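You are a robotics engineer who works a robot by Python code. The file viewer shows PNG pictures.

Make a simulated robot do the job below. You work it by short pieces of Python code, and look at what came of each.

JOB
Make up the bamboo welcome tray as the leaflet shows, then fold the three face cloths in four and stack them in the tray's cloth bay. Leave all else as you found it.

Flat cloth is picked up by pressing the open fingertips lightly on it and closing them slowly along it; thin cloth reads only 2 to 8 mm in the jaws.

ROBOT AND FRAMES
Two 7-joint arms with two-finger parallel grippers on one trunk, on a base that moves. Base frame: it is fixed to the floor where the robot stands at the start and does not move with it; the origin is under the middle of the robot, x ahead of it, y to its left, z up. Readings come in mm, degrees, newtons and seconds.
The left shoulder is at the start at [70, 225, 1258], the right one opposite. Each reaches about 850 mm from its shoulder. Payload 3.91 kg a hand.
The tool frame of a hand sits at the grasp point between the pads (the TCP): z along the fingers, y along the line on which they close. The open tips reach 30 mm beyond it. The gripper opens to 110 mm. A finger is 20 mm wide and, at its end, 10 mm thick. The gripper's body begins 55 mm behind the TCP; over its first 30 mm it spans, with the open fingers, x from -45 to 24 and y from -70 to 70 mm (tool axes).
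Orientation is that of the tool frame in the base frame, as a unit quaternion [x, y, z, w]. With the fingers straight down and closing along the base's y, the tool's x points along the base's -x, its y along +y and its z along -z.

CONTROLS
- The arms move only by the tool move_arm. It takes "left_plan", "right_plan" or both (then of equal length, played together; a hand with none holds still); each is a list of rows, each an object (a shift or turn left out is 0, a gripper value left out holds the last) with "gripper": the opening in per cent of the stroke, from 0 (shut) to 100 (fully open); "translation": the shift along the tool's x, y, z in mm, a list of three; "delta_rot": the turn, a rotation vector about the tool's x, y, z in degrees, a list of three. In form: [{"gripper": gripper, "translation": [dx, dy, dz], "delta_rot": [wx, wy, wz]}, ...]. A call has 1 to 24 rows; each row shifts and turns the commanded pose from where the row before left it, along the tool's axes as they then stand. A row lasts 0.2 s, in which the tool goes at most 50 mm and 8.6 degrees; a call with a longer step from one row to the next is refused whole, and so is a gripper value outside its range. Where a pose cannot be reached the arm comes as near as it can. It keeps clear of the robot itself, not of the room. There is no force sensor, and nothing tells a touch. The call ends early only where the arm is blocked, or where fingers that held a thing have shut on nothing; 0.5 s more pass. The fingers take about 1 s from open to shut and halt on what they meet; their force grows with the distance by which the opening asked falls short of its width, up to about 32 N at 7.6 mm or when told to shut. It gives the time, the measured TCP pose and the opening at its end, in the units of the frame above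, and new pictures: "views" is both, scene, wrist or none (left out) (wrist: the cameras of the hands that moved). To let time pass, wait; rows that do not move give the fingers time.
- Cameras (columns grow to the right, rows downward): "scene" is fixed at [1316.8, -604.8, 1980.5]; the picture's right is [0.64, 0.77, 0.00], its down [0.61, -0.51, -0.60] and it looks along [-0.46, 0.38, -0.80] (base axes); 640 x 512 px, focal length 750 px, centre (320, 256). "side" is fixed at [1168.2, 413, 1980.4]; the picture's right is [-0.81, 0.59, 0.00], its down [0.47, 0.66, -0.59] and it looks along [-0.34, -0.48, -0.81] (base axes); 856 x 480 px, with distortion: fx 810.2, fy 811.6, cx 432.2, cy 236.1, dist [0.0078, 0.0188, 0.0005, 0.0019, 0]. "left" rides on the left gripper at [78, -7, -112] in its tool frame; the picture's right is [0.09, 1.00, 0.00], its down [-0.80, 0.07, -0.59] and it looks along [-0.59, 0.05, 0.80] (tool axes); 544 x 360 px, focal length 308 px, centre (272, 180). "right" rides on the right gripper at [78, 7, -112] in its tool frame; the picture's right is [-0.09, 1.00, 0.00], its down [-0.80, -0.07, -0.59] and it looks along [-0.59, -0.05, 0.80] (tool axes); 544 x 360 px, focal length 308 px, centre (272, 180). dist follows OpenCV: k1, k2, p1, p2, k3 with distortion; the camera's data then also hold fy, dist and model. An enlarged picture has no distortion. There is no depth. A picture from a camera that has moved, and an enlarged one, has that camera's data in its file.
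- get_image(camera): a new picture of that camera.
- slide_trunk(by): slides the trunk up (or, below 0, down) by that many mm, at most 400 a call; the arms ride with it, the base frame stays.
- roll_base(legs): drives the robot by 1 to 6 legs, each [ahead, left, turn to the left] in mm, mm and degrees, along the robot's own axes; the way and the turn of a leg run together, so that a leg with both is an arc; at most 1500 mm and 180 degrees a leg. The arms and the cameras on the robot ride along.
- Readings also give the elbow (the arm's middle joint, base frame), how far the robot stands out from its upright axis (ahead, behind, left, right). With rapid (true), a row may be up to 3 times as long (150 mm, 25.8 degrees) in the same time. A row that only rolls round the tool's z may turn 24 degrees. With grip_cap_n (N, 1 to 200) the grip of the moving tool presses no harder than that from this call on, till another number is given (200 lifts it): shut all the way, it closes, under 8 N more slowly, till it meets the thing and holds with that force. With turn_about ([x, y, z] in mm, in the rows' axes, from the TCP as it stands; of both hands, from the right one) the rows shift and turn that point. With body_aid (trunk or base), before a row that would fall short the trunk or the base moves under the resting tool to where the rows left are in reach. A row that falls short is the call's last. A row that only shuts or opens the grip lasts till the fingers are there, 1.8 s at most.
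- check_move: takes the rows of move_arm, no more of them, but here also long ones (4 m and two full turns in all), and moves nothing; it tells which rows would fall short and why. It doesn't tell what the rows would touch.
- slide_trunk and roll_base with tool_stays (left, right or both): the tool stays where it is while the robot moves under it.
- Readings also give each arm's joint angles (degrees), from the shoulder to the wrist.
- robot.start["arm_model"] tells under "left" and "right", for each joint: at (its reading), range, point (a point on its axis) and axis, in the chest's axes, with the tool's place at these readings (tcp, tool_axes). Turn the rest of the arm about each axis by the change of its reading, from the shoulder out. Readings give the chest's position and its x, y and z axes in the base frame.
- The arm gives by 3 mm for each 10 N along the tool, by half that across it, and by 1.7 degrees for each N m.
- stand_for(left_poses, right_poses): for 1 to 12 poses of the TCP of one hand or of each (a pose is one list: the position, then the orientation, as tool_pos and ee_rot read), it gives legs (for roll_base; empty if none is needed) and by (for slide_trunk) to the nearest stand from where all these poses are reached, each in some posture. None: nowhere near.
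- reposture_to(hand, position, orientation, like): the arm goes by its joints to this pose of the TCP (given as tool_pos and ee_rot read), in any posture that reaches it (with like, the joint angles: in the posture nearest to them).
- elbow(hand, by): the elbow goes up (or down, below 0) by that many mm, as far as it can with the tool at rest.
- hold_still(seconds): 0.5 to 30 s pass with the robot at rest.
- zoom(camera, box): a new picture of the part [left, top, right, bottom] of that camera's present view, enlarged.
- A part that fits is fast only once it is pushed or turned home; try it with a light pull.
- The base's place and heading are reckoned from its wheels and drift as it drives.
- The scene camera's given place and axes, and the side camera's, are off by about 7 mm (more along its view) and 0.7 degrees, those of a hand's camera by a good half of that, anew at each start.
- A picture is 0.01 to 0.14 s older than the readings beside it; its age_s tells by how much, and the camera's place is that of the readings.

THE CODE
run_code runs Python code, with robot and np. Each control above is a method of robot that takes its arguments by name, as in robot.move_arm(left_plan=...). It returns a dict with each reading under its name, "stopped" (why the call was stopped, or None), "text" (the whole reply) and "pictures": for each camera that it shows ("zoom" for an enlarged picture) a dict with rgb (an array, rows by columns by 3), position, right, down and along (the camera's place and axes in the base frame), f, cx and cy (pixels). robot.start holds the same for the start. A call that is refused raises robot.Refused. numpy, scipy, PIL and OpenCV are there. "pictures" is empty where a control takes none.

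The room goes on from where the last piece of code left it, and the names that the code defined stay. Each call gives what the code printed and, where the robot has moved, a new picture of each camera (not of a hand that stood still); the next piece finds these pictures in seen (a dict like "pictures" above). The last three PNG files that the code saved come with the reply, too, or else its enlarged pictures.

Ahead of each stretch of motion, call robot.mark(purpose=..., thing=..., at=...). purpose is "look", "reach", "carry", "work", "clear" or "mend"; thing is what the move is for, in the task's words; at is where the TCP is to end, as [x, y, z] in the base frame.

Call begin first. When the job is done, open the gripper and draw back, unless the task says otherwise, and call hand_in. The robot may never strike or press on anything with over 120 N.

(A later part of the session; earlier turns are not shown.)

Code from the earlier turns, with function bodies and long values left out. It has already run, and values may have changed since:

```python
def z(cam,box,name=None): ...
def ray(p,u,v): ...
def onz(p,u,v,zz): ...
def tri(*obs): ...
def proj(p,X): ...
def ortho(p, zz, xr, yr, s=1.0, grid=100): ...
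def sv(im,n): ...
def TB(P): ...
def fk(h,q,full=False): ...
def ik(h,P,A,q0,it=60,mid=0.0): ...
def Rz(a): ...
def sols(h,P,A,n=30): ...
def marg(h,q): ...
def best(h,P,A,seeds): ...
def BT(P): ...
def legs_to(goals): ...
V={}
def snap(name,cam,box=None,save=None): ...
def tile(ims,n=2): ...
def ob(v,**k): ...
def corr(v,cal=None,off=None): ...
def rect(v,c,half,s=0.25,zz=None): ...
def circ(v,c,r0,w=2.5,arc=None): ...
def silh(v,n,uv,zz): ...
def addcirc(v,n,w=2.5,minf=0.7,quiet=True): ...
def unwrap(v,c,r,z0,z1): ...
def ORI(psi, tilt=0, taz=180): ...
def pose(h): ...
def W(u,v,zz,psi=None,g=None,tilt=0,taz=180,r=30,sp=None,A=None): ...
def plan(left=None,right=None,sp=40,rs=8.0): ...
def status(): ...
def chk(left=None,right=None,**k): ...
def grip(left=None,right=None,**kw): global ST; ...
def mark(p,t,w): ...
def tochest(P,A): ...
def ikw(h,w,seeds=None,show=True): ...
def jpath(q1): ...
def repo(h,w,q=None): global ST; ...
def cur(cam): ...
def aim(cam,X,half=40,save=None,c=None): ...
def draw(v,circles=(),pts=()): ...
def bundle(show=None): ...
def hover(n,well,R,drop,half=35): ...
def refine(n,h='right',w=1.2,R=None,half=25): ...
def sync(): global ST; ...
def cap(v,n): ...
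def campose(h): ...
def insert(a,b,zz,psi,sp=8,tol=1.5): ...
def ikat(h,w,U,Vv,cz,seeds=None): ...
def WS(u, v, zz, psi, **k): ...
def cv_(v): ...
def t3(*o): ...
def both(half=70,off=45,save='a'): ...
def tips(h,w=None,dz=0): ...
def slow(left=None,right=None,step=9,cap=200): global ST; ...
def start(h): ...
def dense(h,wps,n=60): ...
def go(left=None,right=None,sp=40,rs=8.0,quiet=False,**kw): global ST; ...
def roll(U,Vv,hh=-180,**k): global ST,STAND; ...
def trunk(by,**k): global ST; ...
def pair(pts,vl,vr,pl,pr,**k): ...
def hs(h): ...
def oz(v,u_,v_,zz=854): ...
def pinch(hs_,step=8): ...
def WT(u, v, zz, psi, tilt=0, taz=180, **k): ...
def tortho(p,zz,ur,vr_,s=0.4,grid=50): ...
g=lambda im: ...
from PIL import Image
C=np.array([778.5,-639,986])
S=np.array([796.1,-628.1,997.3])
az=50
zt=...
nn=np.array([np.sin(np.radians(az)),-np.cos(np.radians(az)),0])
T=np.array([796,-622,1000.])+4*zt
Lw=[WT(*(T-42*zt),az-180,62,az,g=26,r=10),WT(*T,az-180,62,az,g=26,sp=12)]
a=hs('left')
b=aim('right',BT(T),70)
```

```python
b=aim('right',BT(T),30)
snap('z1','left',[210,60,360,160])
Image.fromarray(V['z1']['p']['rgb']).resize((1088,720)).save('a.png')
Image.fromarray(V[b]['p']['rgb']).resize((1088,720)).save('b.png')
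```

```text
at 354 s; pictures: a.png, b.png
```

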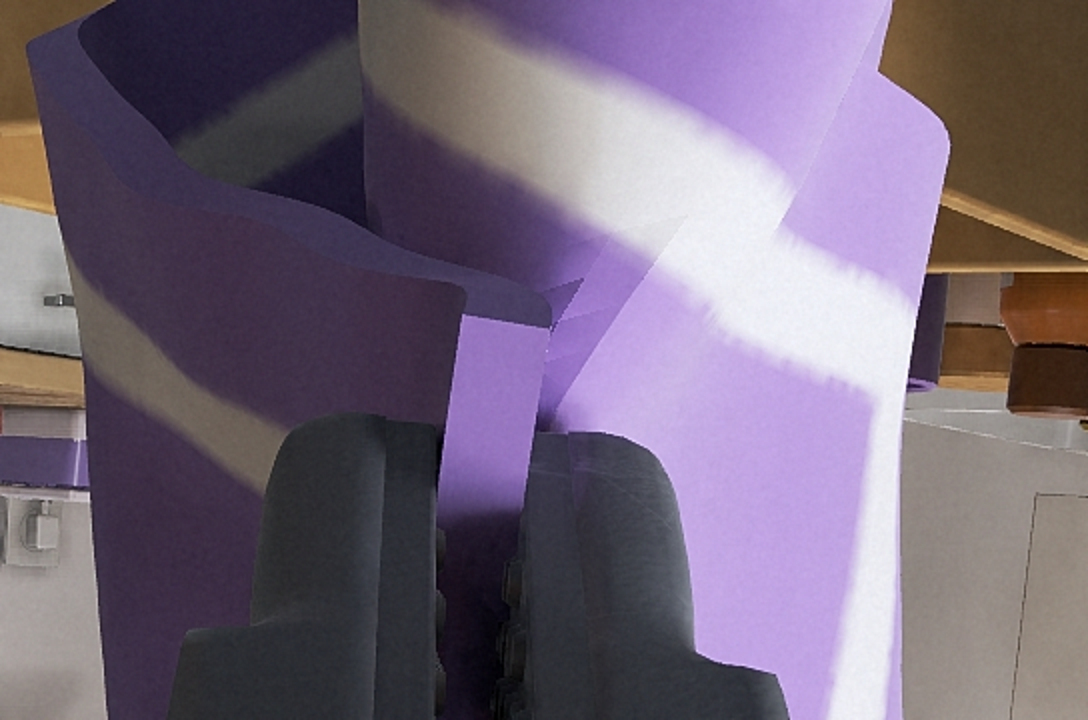

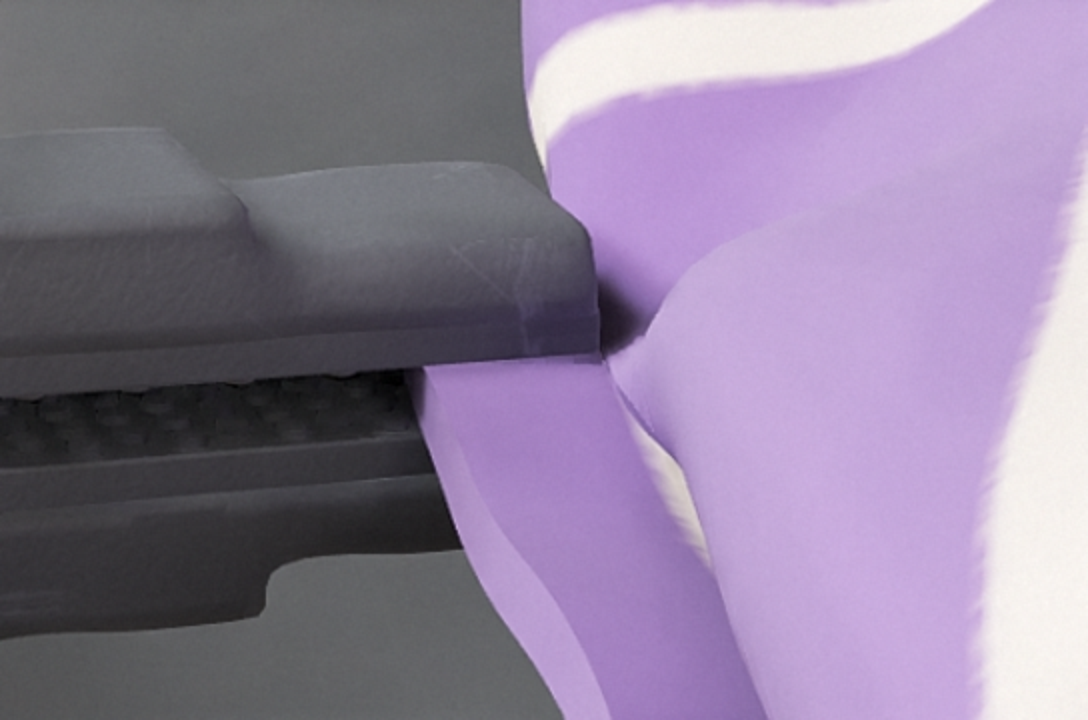

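```python
grip(left=20)
T2=T+16*nn-3*zt+[0,0,-2]
Lw=[WT(*T2,az-180,62,az,g=20,sp=8)]
mark('mend','purple face cloth',Lw[-1])
go(left=Lw)
b=aim('right',BT(T2),45)
snap('z1','left',[190,40,380,166])
Image.fromarray(V['z1']['p']['rgb']).resize((1088,720)).save('a.png')
Image.fromarray(V[b]['p']['rgb']).resize((1088,720)).save('b.png')
```

```text
left width 19.8 None
left 3 rows, err [-0.4 -0.3  0.1] w 19.8
at 355 s; pictures: scene, left, side, a.png, b.png
```

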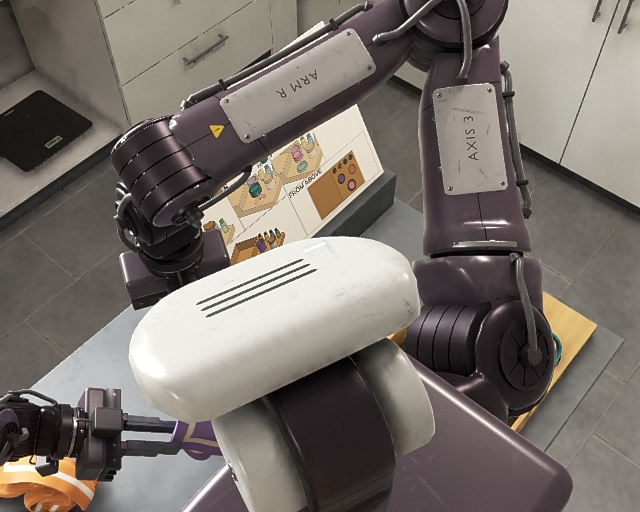

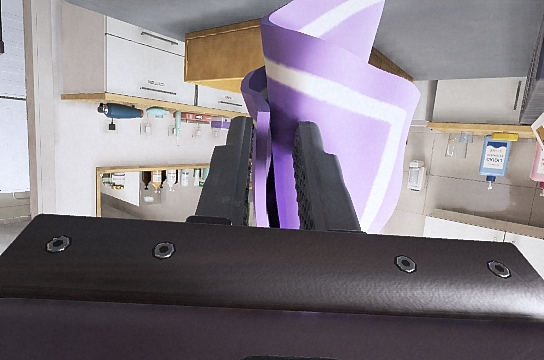

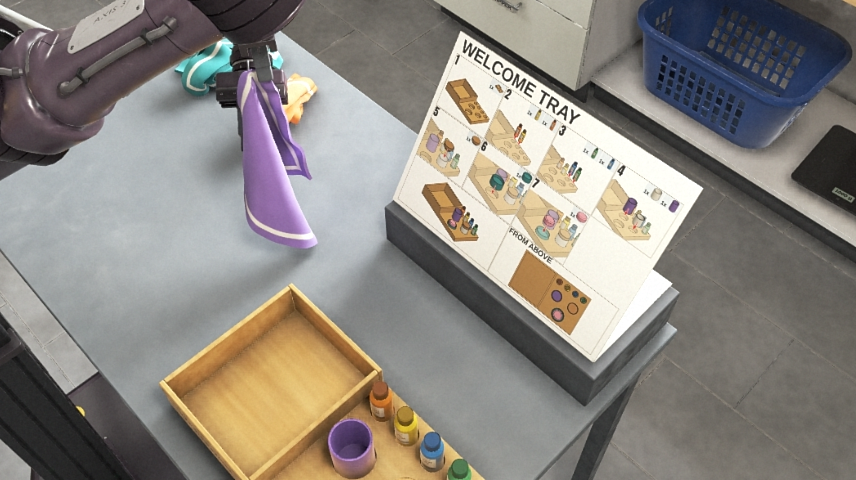

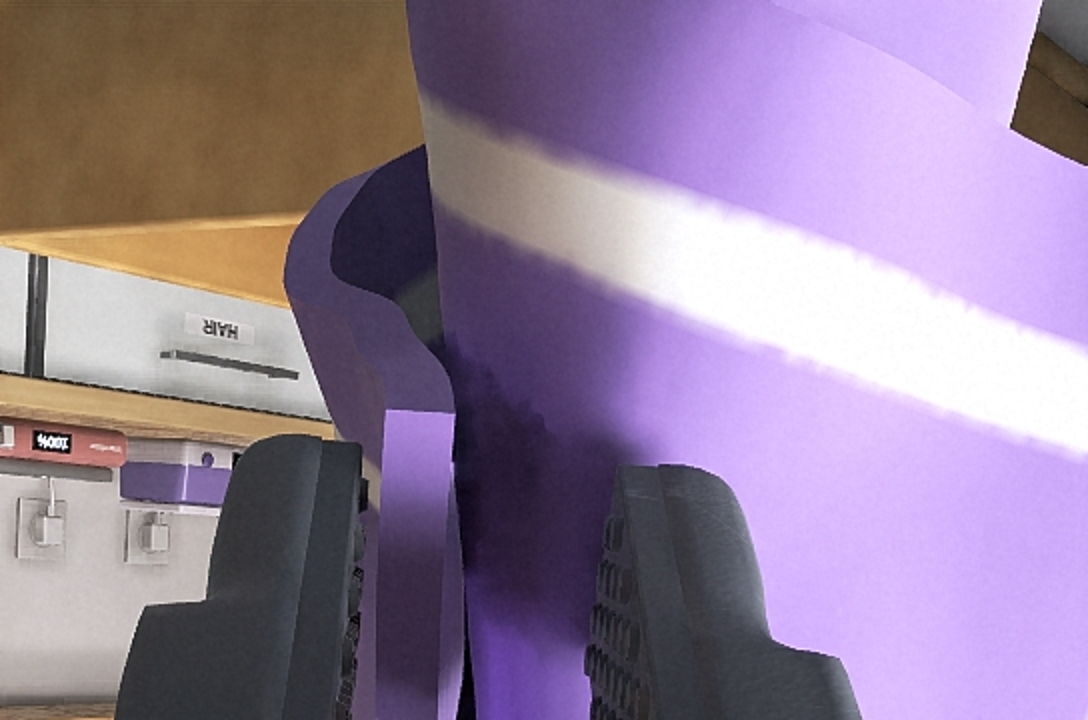

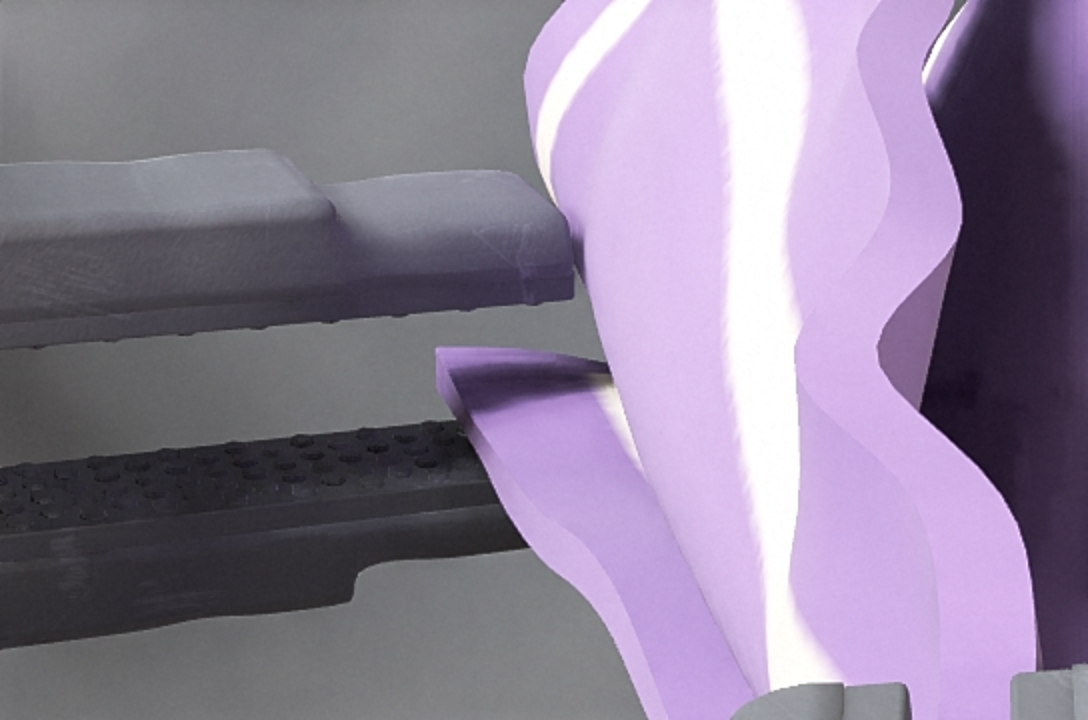

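```python
ST=robot.hold_still(seconds=4)
b=aim('right',BT(T2),45)
snap('z1','left',[190,40,380,166])
Image.fromarray(V['z1']['p']['rgb']).resize((1088,720)).save('a.png')
Image.fromarray(V[b]['p']['rgb']).resize((1088,720)).save('b.png')
```

```text
at 362 s; pictures: scene, side, a.png, b.png
```

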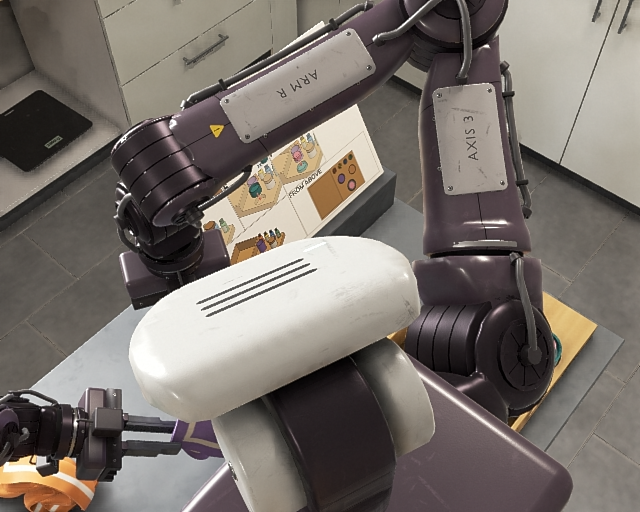

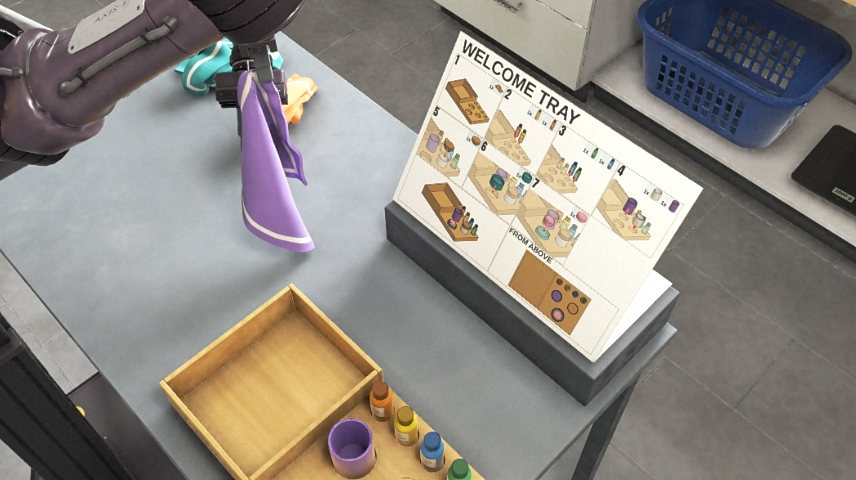

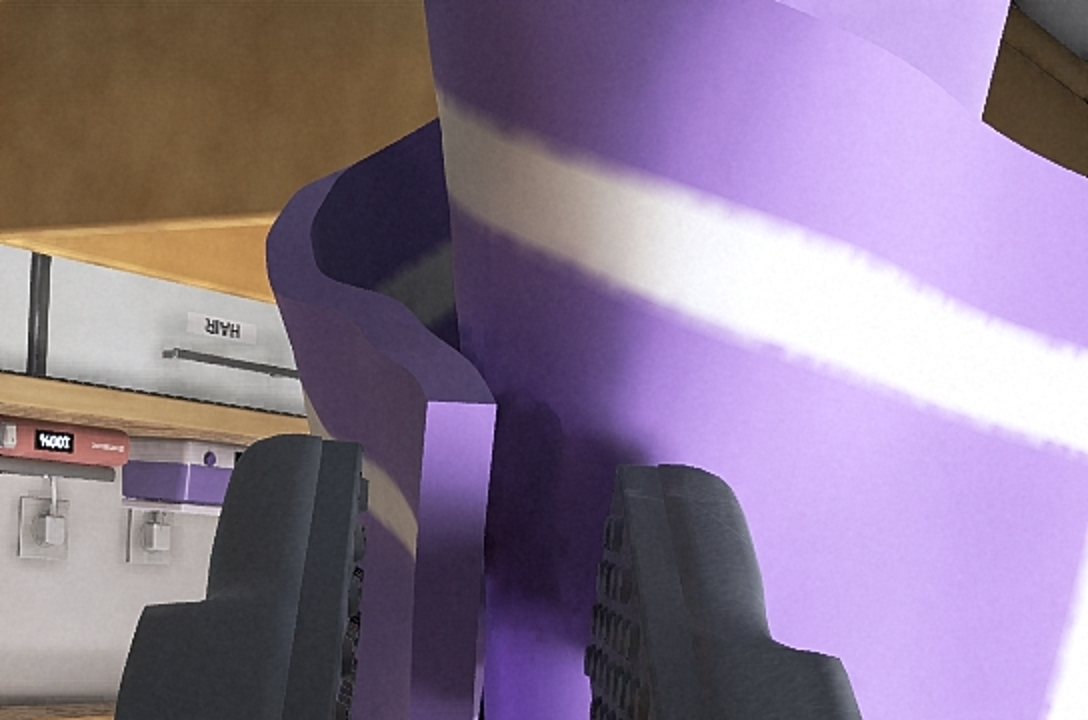

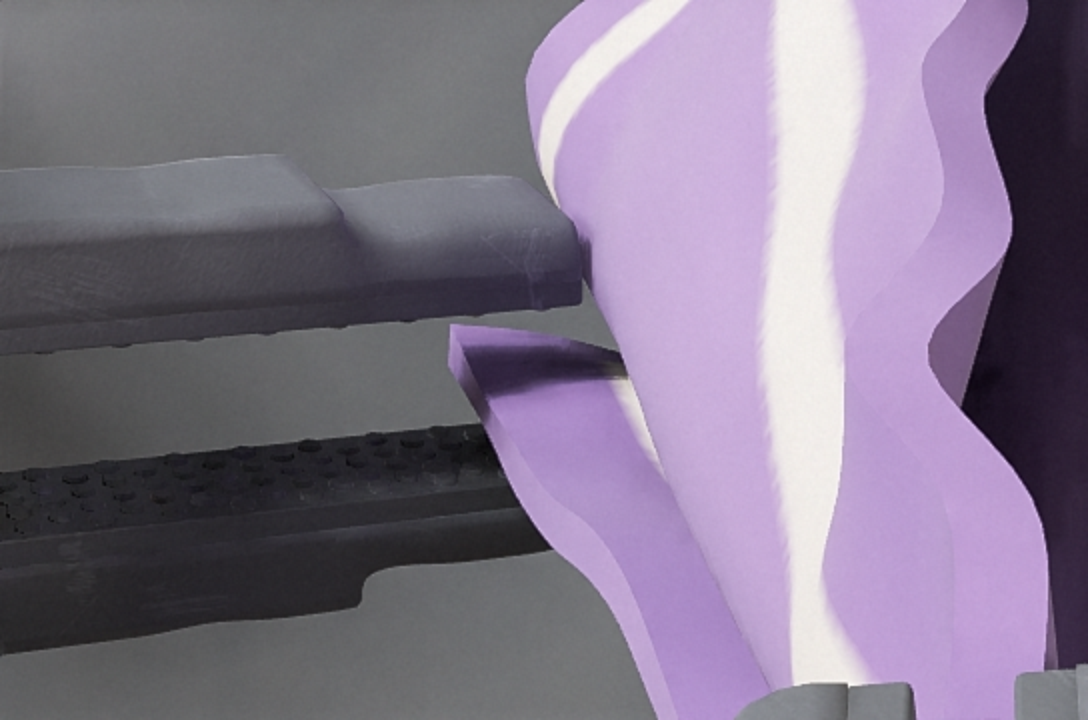

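```python
T3=T2-6*zt+[0,0,-3]
Lw=[WT(*T3,az-180,62,az,g=20,sp=8)]
mark('mend','purple face cloth',Lw[-1])
go(left=Lw)
ST=robot.hold_still(seconds=3)
b=aim('right',BT(T2),45)
snap('z1','left',[190,40,380,166])
Image.fromarray(V['z1']['p']['rgb']).resize((1088,720)).save('a.png')
Image.fromarray(V[b]['p']['rgb']).resize((1088,720)).save('b.png')
```

```text
left 1 rows, err [-0.5  0.1 -0. ] w 19.8
at 365 s; pictures: scene, left, side, a.png, b.png
```

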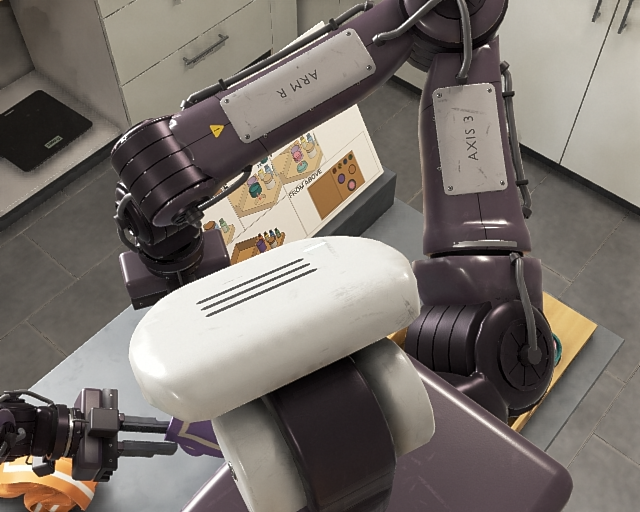

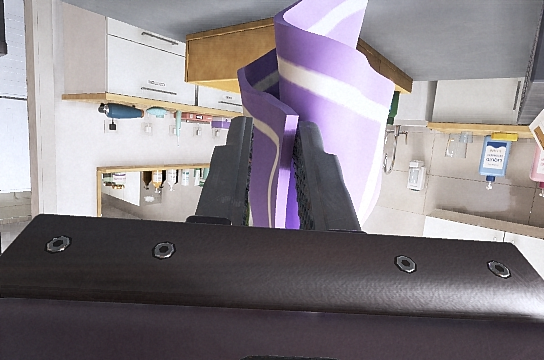

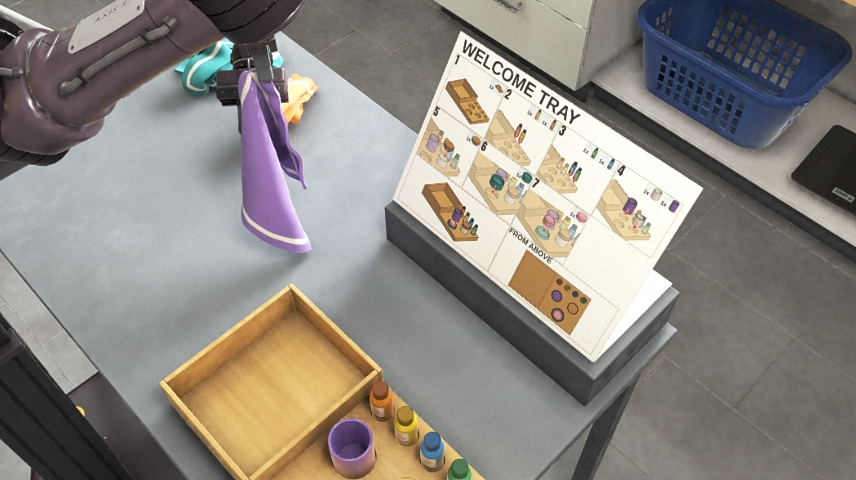

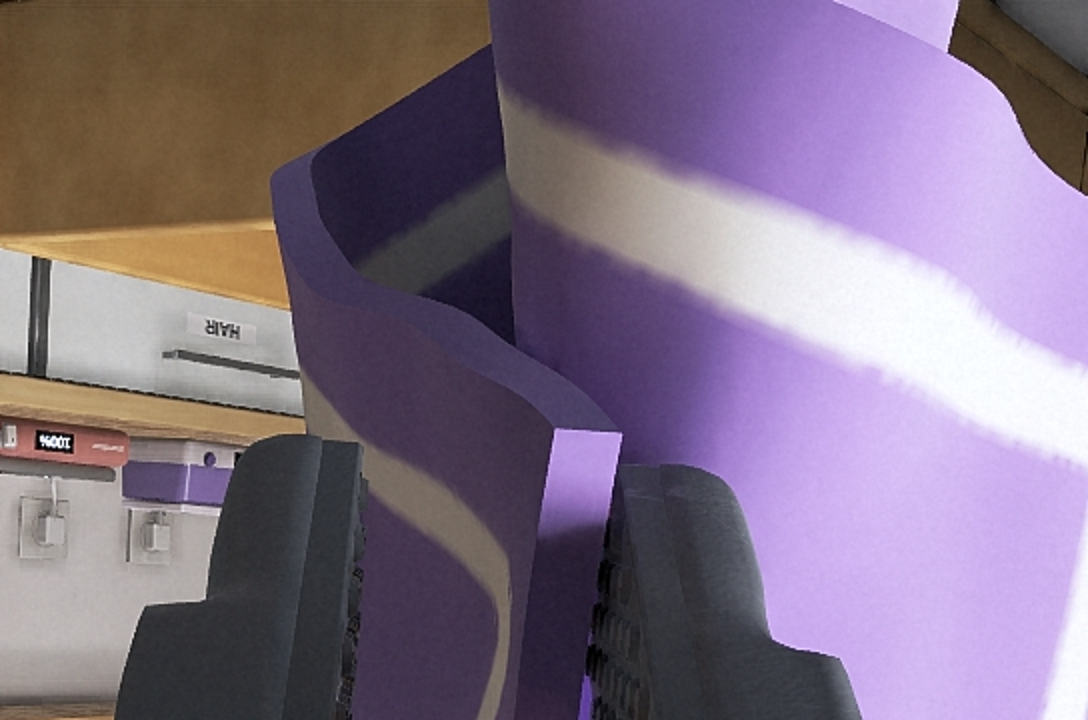

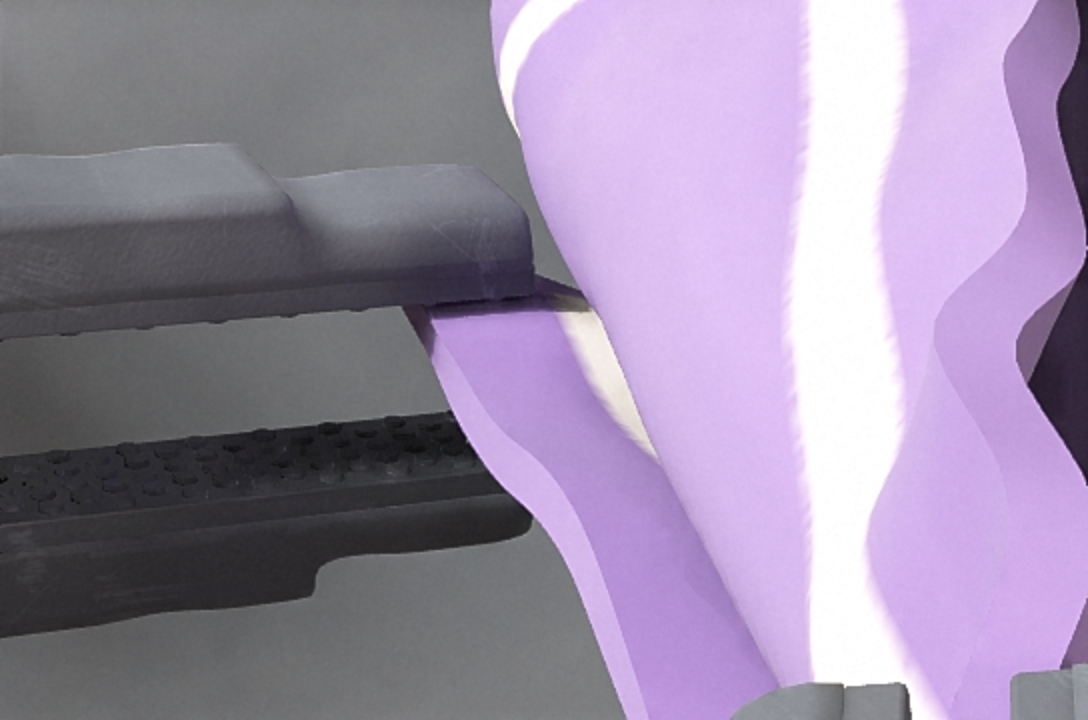

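```python
grip(left=0)
b=aim('right',BT(T2),45)
snap('z1','left',[190,40,380,166])
Image.fromarray(V['z1']['p']['rgb']).resize((1088,720)).save('a.png')
Image.fromarray(V[b]['p']['rgb']).resize((1088,720)).save('b.png')
```

```text
left width 2.6 None
at 366 s; pictures: scene, left, side, a.png, b.png
```

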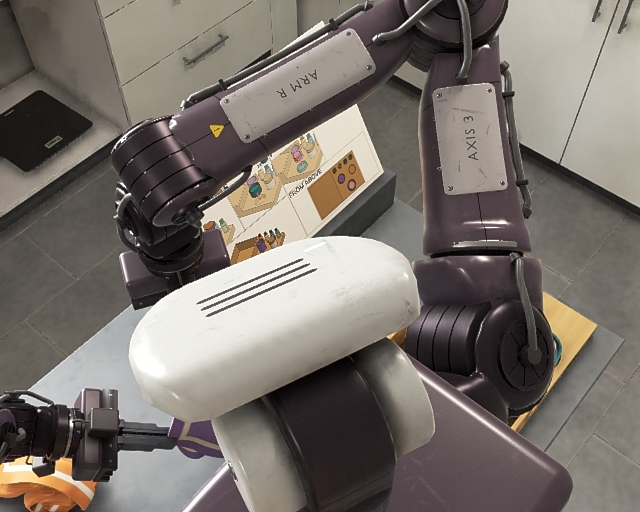

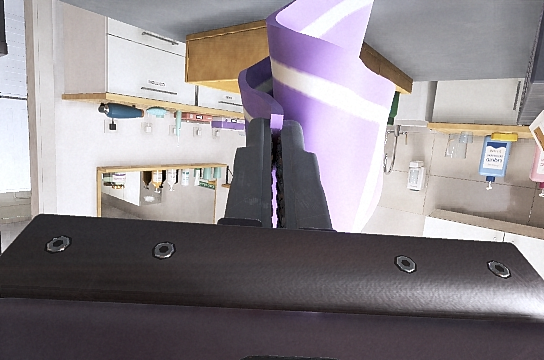

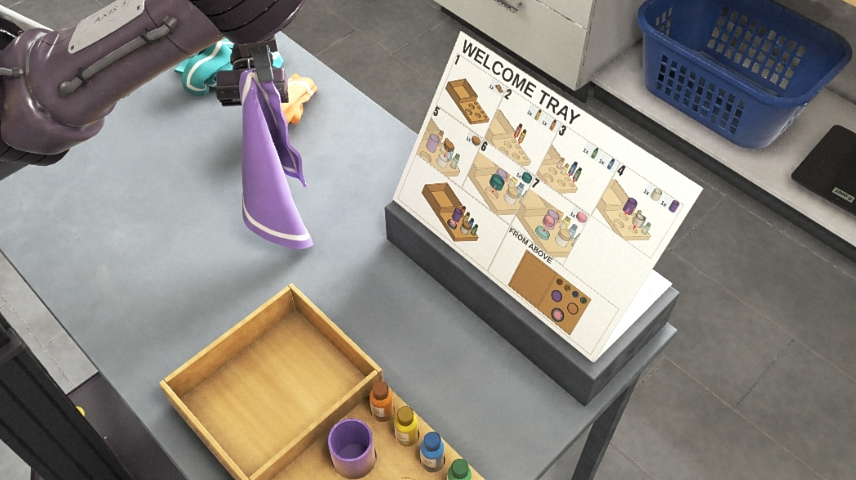

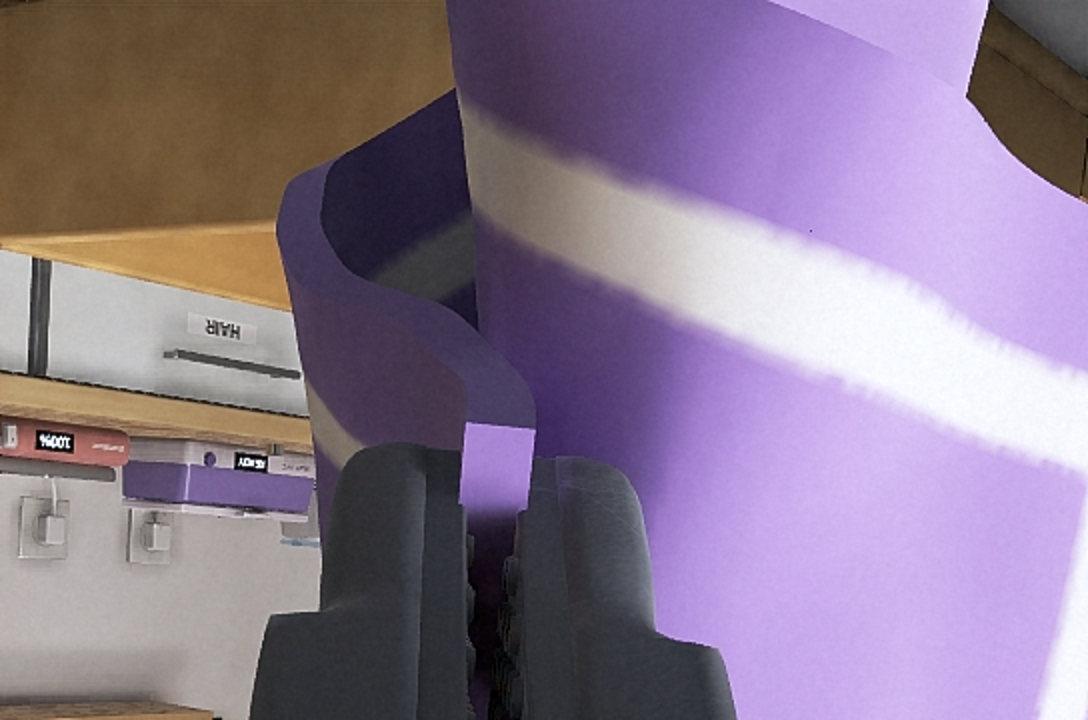

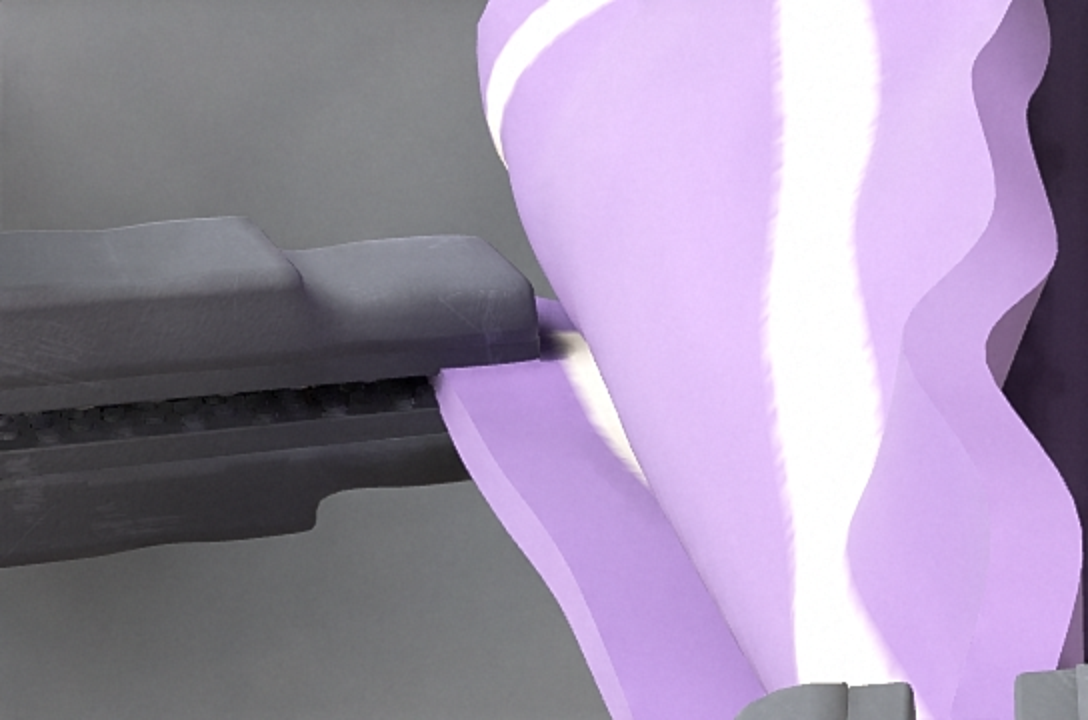

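```python
cz=TB(ST['chest position'])[2];print(cz)
def tab(U,Vv,items,cz=cz):
    for n,h,w in items: print(n,h,ikat(h,w,U,Vv,cz))
for U,Vv in ((1330,-640),):
    tab(U,Vv,[('lay0','left',WT(1045,-718,1085,-90,10,0)),('lay0','right',WT(1045,-505,1095,135,10,0)),
    ('lay1','left',WT(775,-718,858,-90,10,0)),('lay1','right',WT(785,-505,858,135,0,0)),
    ('f1 far','left',W(788,-611,882,-180)),('f1 near','right',W(1022,-611,882,180)),
    ('f1 far up','left',W(788,-548,1005,-180)),('f1 near up','right',W(1022,-548,1005,180)),
    ('f1 far end','left',W(788,-715,891,-180,tilt=15,taz=90)),('f1 near end','right',W(1022,-715,891,180,tilt=15,taz=90)),
    ('alt far','right',W(788,-611,882,180)),('alt near','left',W(1022,-611,882,-180)),
    ('alt far up','right',W(788,-548,1005,180)),('alt near up','left',W(1022,-548,1005,-180)),
    ('alt far end','right',W(788,-715,891,180,tilt=15,taz=90)),('alt near end','left',W(1022,-715,891,-180,tilt=15,taz=90)),
    ('alt near0','left',W(1022,-611,882,0)),('alt near0 up','left',W(1022,-548,1005,0)),('near0','right',W(1022,-611,882,0)),('near0 end','right',W(1022,-715,891,0,tilt=15,taz=90)),
    ('f2','left',WT(905,-700,855,-90,12,90)),('f2','right',WT(905,-606,855,90,12,270))])
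```

```text
1412.6
lay0 left (array([ 106.,   27., -114.,  127.,  -67.,   11.,   98.]), 17, array([ 995., -986., 1481.]), array([1007., -718., 1302.]))
lay0 right (array([ 107.,   40., -115.,  133.,  -71.,   11.,   45.]), 11, array([1031., -235., 1478.]), array([1007., -505., 1312.]))
lay1 left None
lay1 right (array([  69.,   13., -111.,   48.,  -58.,    1.,   -5.]), 26, array([ 987., -369., 1303.]), array([ 785., -505., 1078.]))
f1 far left (array([  66.,  -23., -147.,   18.,  -48.,   32.,  -25.]), 0, array([1021., -739., 1287.]), array([ 789., -612., 1072.]))
f1 near right (array([  62.,   16., -113.,   93.,  -61.,  -28.,  -15.]), 23, array([1006., -349., 1271.]), array([1022., -611., 1072.]))
f1 far up left None
f1 near up right (array([  88.,   27., -120.,  120.,  -63.,  -16.,   -1.]), 21, array([ 989., -293., 1396.]), array([1022., -548., 1195.]))
f1 far end left (array([  68.,   14., -109.,   52.,  -49.,    9.,  -49.]), 35, array([ 990., -921., 1299.]), array([ 788., -764., 1075.]))
f1 near end right (array([  58.,  -17., -111.,   60.,  -81.,  -23.,   -6.]), 3, array([1026., -521., 1260.]), array([1022., -764., 1075.]))
alt far right (array([ 58.,  -5., -80.,  24., -65., -23., -69.]), 18, array([1007., -464., 1261.]), array([ 788., -611., 1072.]))
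alt near left (array([  61.,    5., -111.,   85.,  -63.,  -26.,  -11.]), 21, array([1002., -875., 1262.]), array([1022., -611., 1072.]))
alt far up right (array([  88.,   14., -117.,   68.,  -63.,    8.,  -33.]), 21, array([ 968., -361., 1393.]), array([ 788., -548., 1195.]))
alt near up left (array([  84.,   -8., -113.,   93.,  -69.,   -7.,   11.]), 15, array([ 970., -809., 1375.]), array([1022., -548., 1195.]))
alt far end right None
alt near end left (array([  55.,   40., -105.,  104.,  -44.,  -26.,  -39.]), 40, array([ 1066., -1043.,  1270.]), array([1022., -764., 1075.]))
alt near0 left (array([  6.,   3., -42.,  84., -65., -83., 107.]), 19, array([1214., -868., 1116.]), array([1022., -611., 1072.]))
alt near0 up left (array([  96.,  -13., -123.,   96.,  -55.,    2., -161.]), 10, array([ 975., -780., 1431.]), array([1022., -548., 1195.]))
near0 right (array([ 30.,  20., -70.,  89., -78., -54., 143.]), 6, array([1114., -330., 1166.]), array([1022., -611., 1072.]))
near0 end right (array([  55.,  -16., -105.,   58.,  -84.,  -29.,  171.]), 0, array([1033., -515., 1246.]), array([1022., -764., 1075.]))
f2 left (array([  61.,   27., -101.,   81.,  -51.,  -14.,   48.]), 33, array([1024., -986., 1275.]), array([ 905., -746., 1070.]))
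f2 right (array([  60.,   24., -101.,   79.,  -52.,  -14.,   50.]), 32, array([1018., -314., 1271.]), array([ 905., -560., 1070.]))
at 366 s; pictures: none, as the robot has not moved
```

```python
import time
def seq(uc,vc,far='left',dr=-1):
    near='right' if far=='left' else 'left';sg={'left':-1,'right':1}
    tz=90 if dr<0 else 270
    return [('left',WT(uc+135,vc-107,1085,-90,12,0)),('right',WT(uc+135,vc+106,1095,135,12,0)),
    ('left',WT(uc-130,vc-107,858,-90,5,0)),('right',WT(uc-115,vc+106,858,135,0,0)),
    (far,W(uc-117,vc,882,180*sg[far])),(near,W(uc+117,vc,882,180*sg[near])),
    (far,W(uc-117,vc-dr*63,1005,180*sg[far])),(near,W(uc+117,vc-dr*63,1005,180*sg[near])),
    (far,W(uc-117,vc+dr*104,891,180*sg[far],tilt=15,taz=tz)),(near,W(uc+117,vc+dr*104,891,180*sg[near],tilt=15,taz=tz))]
t0=time.time()
for far,dr,dv in (('left',-1,-50),('right',1,50),('left',-1,-20)):
  for dU in (390,420):
    for c in (1413,1350):
        r=[ikat(h,w,905+dU,-611+dv,c) for h,w in seq(905,-611,far,dr)]
        print(far,dr,dv,dU,c,[None if x is None else x[1] for x in r],round(time.time()-t0))
```

```text
left -1 -50 390 1413 [15, 6, 19, 27, 11, 23, 2, 17, 36, 5] 0
left -1 -50 390 1350 [12, 2, 16, 23, 14, 21, 5, 9, 33, 6] 0
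left -1 -50 420 1413 [18, 12, 10, 27, None, 23, None, 19, 35, 6] 1
left -1 -50 420 1350 [17, 8, 16, 23, 6, 22, None, 14, 33, 7] 1
right 1 50 390 1413 [7, 14, 21, 24, 11, 23, 3, 17, 36, 4] 1
right 1 50 390 1350 [3, 11, 18, 21, 15, 21, 6, 9, 33, 6] 1
right 1 50 420 1413 [12, 19, 21, 24, None, 23, None, 19, 35, 5] 1
right 1 50 420 1350 [9, 16, 17, 21, 7, 22, None, 14, 33, 7] 1
left -1 -20 390 1413 [12, 8, 20, 26, 15, 22, 10, 20, 36, 2] 1
left -1 -20 390 1350 [8, 4, 17, 23, 19, 21, 12, 12, 32, 2] 2
left -1 -20 420 1413 [17, 13, 16, 26, 2, 23, 3, 21, 36, 2] 2
left -1 -20 420 1350 [14, 10, 16, 23, 15, 21, 7, 16, 32, 3] 2
at 366 s; pictures: none, as the robot has not moved
```

```python
def e(a): return np.array([np.cos(np.radians(a)),np.sin(np.radians(a))])
def PP(c,azr,half,z,tilt=0,taz=0,tips=False,out=0,**k):
    # a pair of waypoints: right hand at azimuth azr from centre c, back to back; out = wrists lean apart
    c=np.array(c,float);res=[]
    for s,psi in ((-1,azr-180),(1,azr)):
        p=c+s*half*e(azr)
        d=np.tan(np.radians(tilt))*e(taz)-s*np.tan(np.radians(out))*e(azr)
        tl=np.degrees(np.arctan(np.linalg.norm(d)));tz=np.degrees(np.arctan2(d[1],d[0]))
        res.append((WT if tips else W)(p[0],p[1],z,psi,tilt=tl,taz=tz,**k))
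    return res
def seq2(uc,vc,a):
    c=np.array([uc,vc]);d=e(a);L=[]
    L+=[WT(uc+135,vc-107,1085,-90,12,0),WT(uc+135,vc+106,1095,135,12,0),WT(uc-130,vc-107,858,-90,5,0),WT(uc-115,vc+106,858,135,0,0)]
    L+=PP(c,90,116,882)+PP(c+75*d,90+a,116,1010)+PP(c-95*d,90+a,116,891,15,a)
    a2=a if a>0 else a+180
    L+=PP(c-30*d,a2,47,855,tips=True,out=12)+PP(c,90,47,1045,tips=True,out=12)
    return [(('left','right')[i%2],w) for i,w in enumerate(L)]
for a in (45,55,-50):
  for dU in (400,420):
    for dv in (0,-30):
        r=[ikat(h,w,905+dU,-611+dv,1413) for h,w in seq2(905,-611,a)]
        print(a,dU,dv,[None if x is None else x[1] for x in r])
```

```text
45 400 0 [12, 11, 20, 25, 24, 24, 12, 19, 24, None, 28, 32, 21, 21]
45 400 -30 [15, 9, 20, 26, 23, 25, 12, 19, 23, None, 27, 33, 21, 20]
45 420 0 [15, 15, 17, 25, 24, 24, 13, 19, 23, None, 28, 32, 21, 21]
45 420 -30 [17, 13, 14, 26, 23, 25, 12, 19, 23, None, 27, 33, 22, 21]
55 400 0 [12, 11, 20, 25, 24, 24, 10, 20, 26, None, 29, 33, 21, 21]
55 400 -30 [15, 9, 20, 26, 23, 25, 10, 20, 25, None, 29, 34, 21, 20]
55 420 0 [15, 15, 17, 25, 24, 24, 11, 20, 25, None, 29, 32, 21, 21]
55 420 -30 [17, 13, 14, 26, 23, 25, 10, 20, 25, None, 28, 34, 22, 21]
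-50 400 0 [12, 11, 20, 25, 24, 24, 19, 11, None, 25, 32, 29, 21, 21]
-50 400 -30 [15, 9, 20, 26, 23, 25, 19, 12, None, 25, 31, 29, 21, 20]
-50 420 0 [15, 15, 17, 25, 24, 24, 19, 12, None, 24, 32, 28, 21, 21]
-50 420 -30 [17, 13, 14, 26, 23, 25, 20, 12, None, 25, 31, 29, 22, 21]
at 366 s; pictures: none, as the robot has not moved
```

```python
def seq3(uc,vc,a,dr,sh):
    c=np.array([uc,vc]);d=e(a);L=[];c=c+[sh,0]
    L+=PP(c-dr*75*d,90+a,116,1010)+PP(c+dr*95*d,90+a,116,891,15,a+(180 if dr>0 else 0))
    a2=a if a>0 else a+180
    L+=PP(c+dr*30*d,a2,47,855,tips=True,out=12)
    return [(('left','right')[i%2],w) for i,w in enumerate(L)]
for a in (50,):
  for dr in (1,-1):
    for sh in (-30,0,30,60):
        r=[ikat(h,w,905+415,-611-15,1413) for h,w in seq3(905,-611,a,dr,sh)]
        print(a,dr,sh,[None if x is None else x[1] for x in r])
```

```text
50 1 -30 [14, 17, 2, 43, 27, 35]
50 1 0 [14, 19, 1, 44, 28, 36]
50 1 30 [14, 19, 0, 44, 28, 38]
50 1 60 [13, 19, 0, 43, 28, 37]
50 -1 -30 [12, 20, 24, None, 27, 33]
50 -1 0 [12, 19, 24, None, 28, 33]
50 -1 30 [11, 19, 25, None, 29, 33]
50 -1 60 [8, 19, 26, None, 29, 34]
at 366 s; pictures: none, as the robot has not moved
```

```python
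def seq4(uc,vc,a,sh):
    c=np.array([uc,vc]);d=e(a);L=[]
    L+=[WT(uc+130,vc-107,1080,-90,12,0),WT(uc+130,vc+106,1090,135,12,0),WT(uc-130,vc-107,858,-90,5,0),WT(uc-115,vc+106,858,135,0,0)]
    L+=PP(c,90,116,882);c=c+sh
    L+=PP(c+70*d,90+a,116,1005)+PP(c-95*d,90+a,116,891,13,a)
    L+=PP(c-30*d,a,47,855,tips=True,out=12)+PP(c,90,47,1045,tips=True,out=12)
    return [(('left','right')[i%2],w) for i,w in enumerate(L)]
for a in (35,45):
  for dU in (400,420):
    for dv in (0,-25):
      for c_ in (1413,1375):
        r=[ikat(h,w,905+dU,-611+dv,c_) for h,w in seq4(905,-611,a,np.array([25,15]))]
        print(a,dU,dv,c_,[None if x is None else x[1] for x in r])
```

```text
35 400 0 1413 [13, 12, 20, 25, 24, 24, 13, 18, 22, 0, 26, 32, 21, 20]
35 400 0 1375 [11, 10, 18, 24, 21, 21, 14, 16, 20, 9, 25, 24, 20, 19]
35 400 -25 1413 [15, 11, 20, 26, 23, 25, 13, 18, 22, 10, 25, 33, 21, 20]
35 400 -25 1375 [13, 8, 17, 24, 20, 22, 14, 15, 20, 8, 25, 26, 21, 19]
35 420 0 1413 [15, 16, 17, 25, 24, 24, 14, 18, 22, None, 25, 31, 21, 21]
35 420 0 1375 [14, 14, 18, 24, 21, 21, 14, 16, 20, 0, 25, 25, 20, 20]
35 420 -25 1413 [17, 14, 15, 26, 23, 25, 13, 18, 22, None, 25, 33, 22, 20]
35 420 -25 1375 [16, 12, 17, 23, 20, 22, 14, 16, 20, 10, 25, 26, 21, 19]
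45 400 0 1413 [13, 12, 20, 25, 24, 24, 11, 19, 24, None, 28, 33, 21, 20]
45 400 0 1375 [11, 10, 18, 24, 21, 21, 12, 17, 21, 3, 26, 27, 20, 19]
45 400 -25 1413 [15, 11, 20, 26, 23, 25, 11, 19, 23, None, 28, 35, 21, 20]
45 400 -25 1375 [13, 8, 17, 24, 20, 22, 12, 16, 21, 9, 26, 28, 21, 19]
45 420 0 1413 [15, 16, 17, 25, 24, 24, 12, 19, 23, None, 28, 33, 21, 21]
45 420 0 1375 [14, 14, 18, 24, 21, 21, 13, 17, 21, None, 26, 27, 20, 20]
45 420 -25 1413 [17, 14, 15, 26, 23, 25, 12, 19, 23, None, 27, 34, 22, 20]
45 420 -25 1375 [16, 12, 17, 23, 20, 22, 13, 17, 21, None, 26, 28, 21, 19]
at 366 s; pictures: none, as the robot has not moved
```

```python
Lw=[WT(825,-715,1045,-112,32,70,r=50),WT(870,-798,1122,-90,6,90)]
Rw=[WT(830,-570,1178,143,0,0,r=50),WT(870,-588,1132,135,0,0)]
r=chk(left=Lw,right=Rw,sp=22,rs=6)
if 'every row' in r['text']:
    mark('mend','purple face cloth',Lw[-1])
    go(left=Lw,right=Rw,sp=22,rs=6)
    status()
```

```text
13 rows: every row is in reach
left 13 rows, err [ 0.9  0.3 -0.3] w 2.6
right 13 rows, err [ 0.2 -0.8  0.7] w 4.0
left [ 870.9 -800.8 1151.5] psi 269.6 tilt 6.1 w 2.6 [ 114.   35. -114.  134.  -63.    6.   96.] elb [  891. -1098.  1513.]
right [ 870.2 -588.8 1162.7] psi 135.2 tilt 0.4 w 4.0 [ 123.   36. -121.  136.  -65.   12.   49.] elb [ 914. -327. 1543.]
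t 371.4 stopped None
at 371 s; pictures: scene, right, left, side
```

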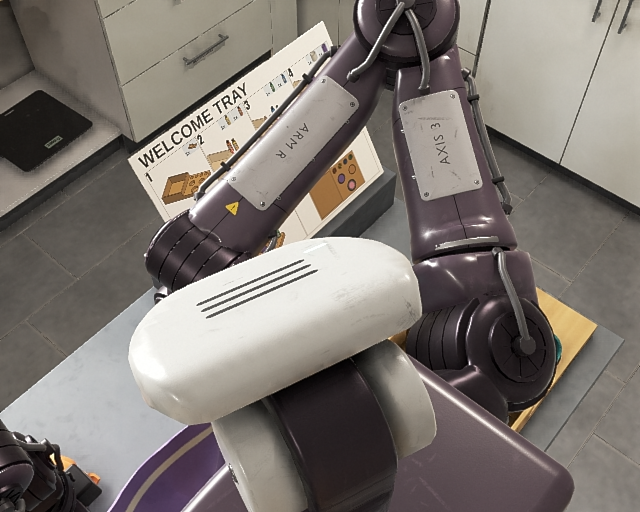

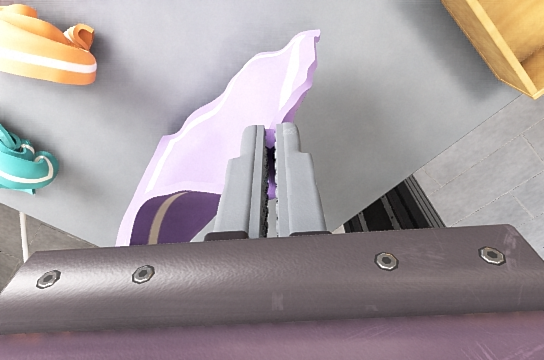

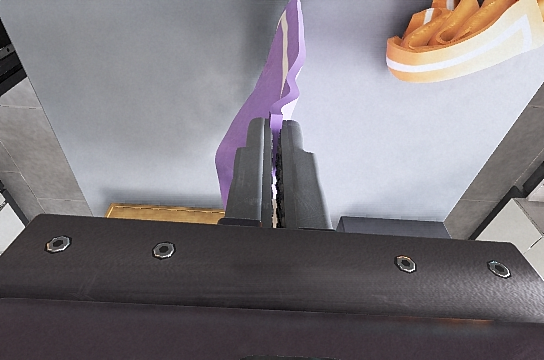

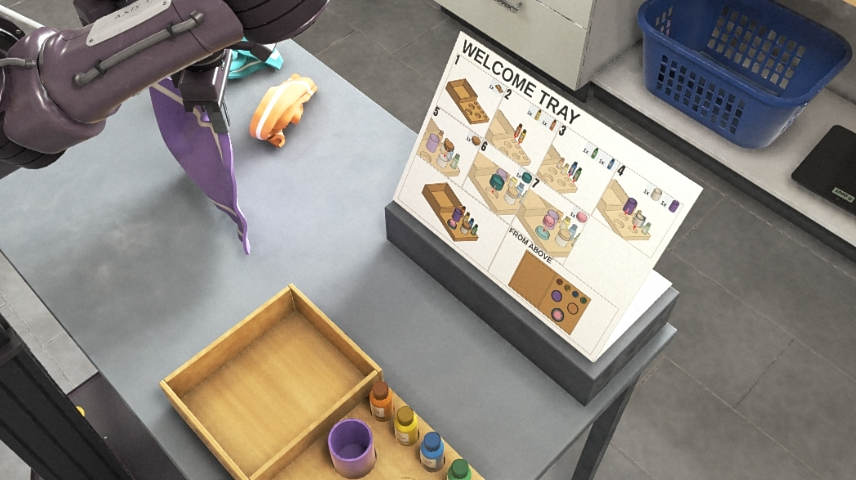

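```python
mark('mend','purple face cloth',BT([973,-620,1155]))
roll(1305,-645)
status()
a=hs('left');b=hs('right')
print(TB(ST['chest position']))
```

```text
base [1300.9 -644.2] -171.2 None
left [ 976.  -727.2 1152.5] psi 269.9 tilt 6.1 w 2.6 [ 114.   35. -114.  134.  -63.    6.   96.] elb [  995. -1026.  1513.]
right [ 974.1 -515.1 1163. ] psi 135.4 tilt 0.3 w 4.0 [ 123.   36. -121.  135.  -65.   12.   49.] elb [1015. -254. 1543.]
t 373.3 stopped None
[1299.2 -642.1 1413.8]
at 373 s; pictures: scene, right, left, side
```

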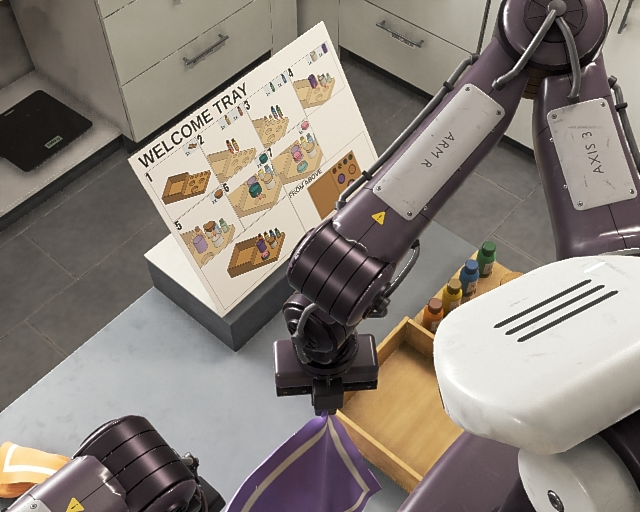

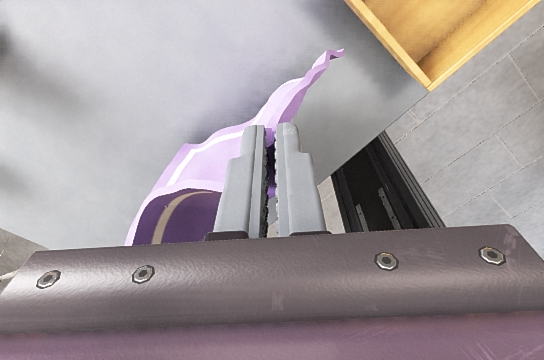

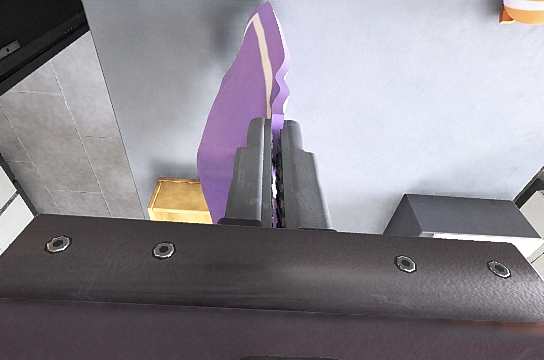

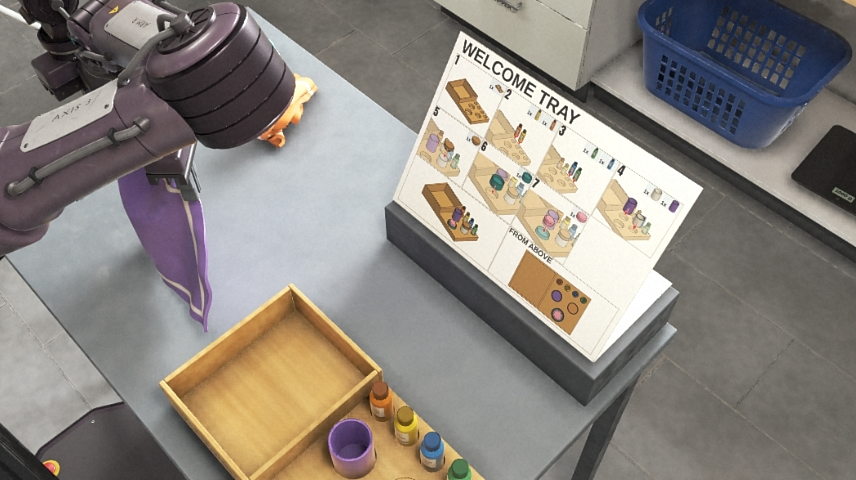

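```python
pts=[(1040,1108,10),(995,1075,10),(935,1032,8),(850,955,6),(790,880,5),(770,858,5)]
Lw=[WT(u,-729,z_,-90,t,0,r=30) for u,z_,t in pts]
Rw=[WT(u+(i/5)*14,-515,z_+8*(1-i/5),135,t*(1-i/5),0,r=30) for i,(u,z_,t) in enumerate(pts)]
r=chk(left=Lw,right=Rw,sp=22)
if 'every row' in r['text']:
    mark('mend','purple face cloth',Lw[-1])
    go(left=Lw,right=Rw,sp=22)
    status()
```

```text
20 rows: every row is in reach
left 20 rows, err [-2.  -1.8 -1.1] w 2.6
right 20 rows, err [-1.6 -0.2 -0.7] w 4.0
left [ 765.4 -730.8  886.8] psi 269.9 tilt 5.2 w 2.6 [  74.    1. -127.   44.  -55.   17.   52.] elb [ 947. -860. 1319.]
right [ 782.4 -515.2  887.3] psi 135.1 tilt 0.4 w 4.0 [  78.   14. -128.   63.  -49.    6.   11.] elb [ 945. -365. 1341.]
t 380.8 stopped None
at 381 s; pictures: scene, right, left, side
```

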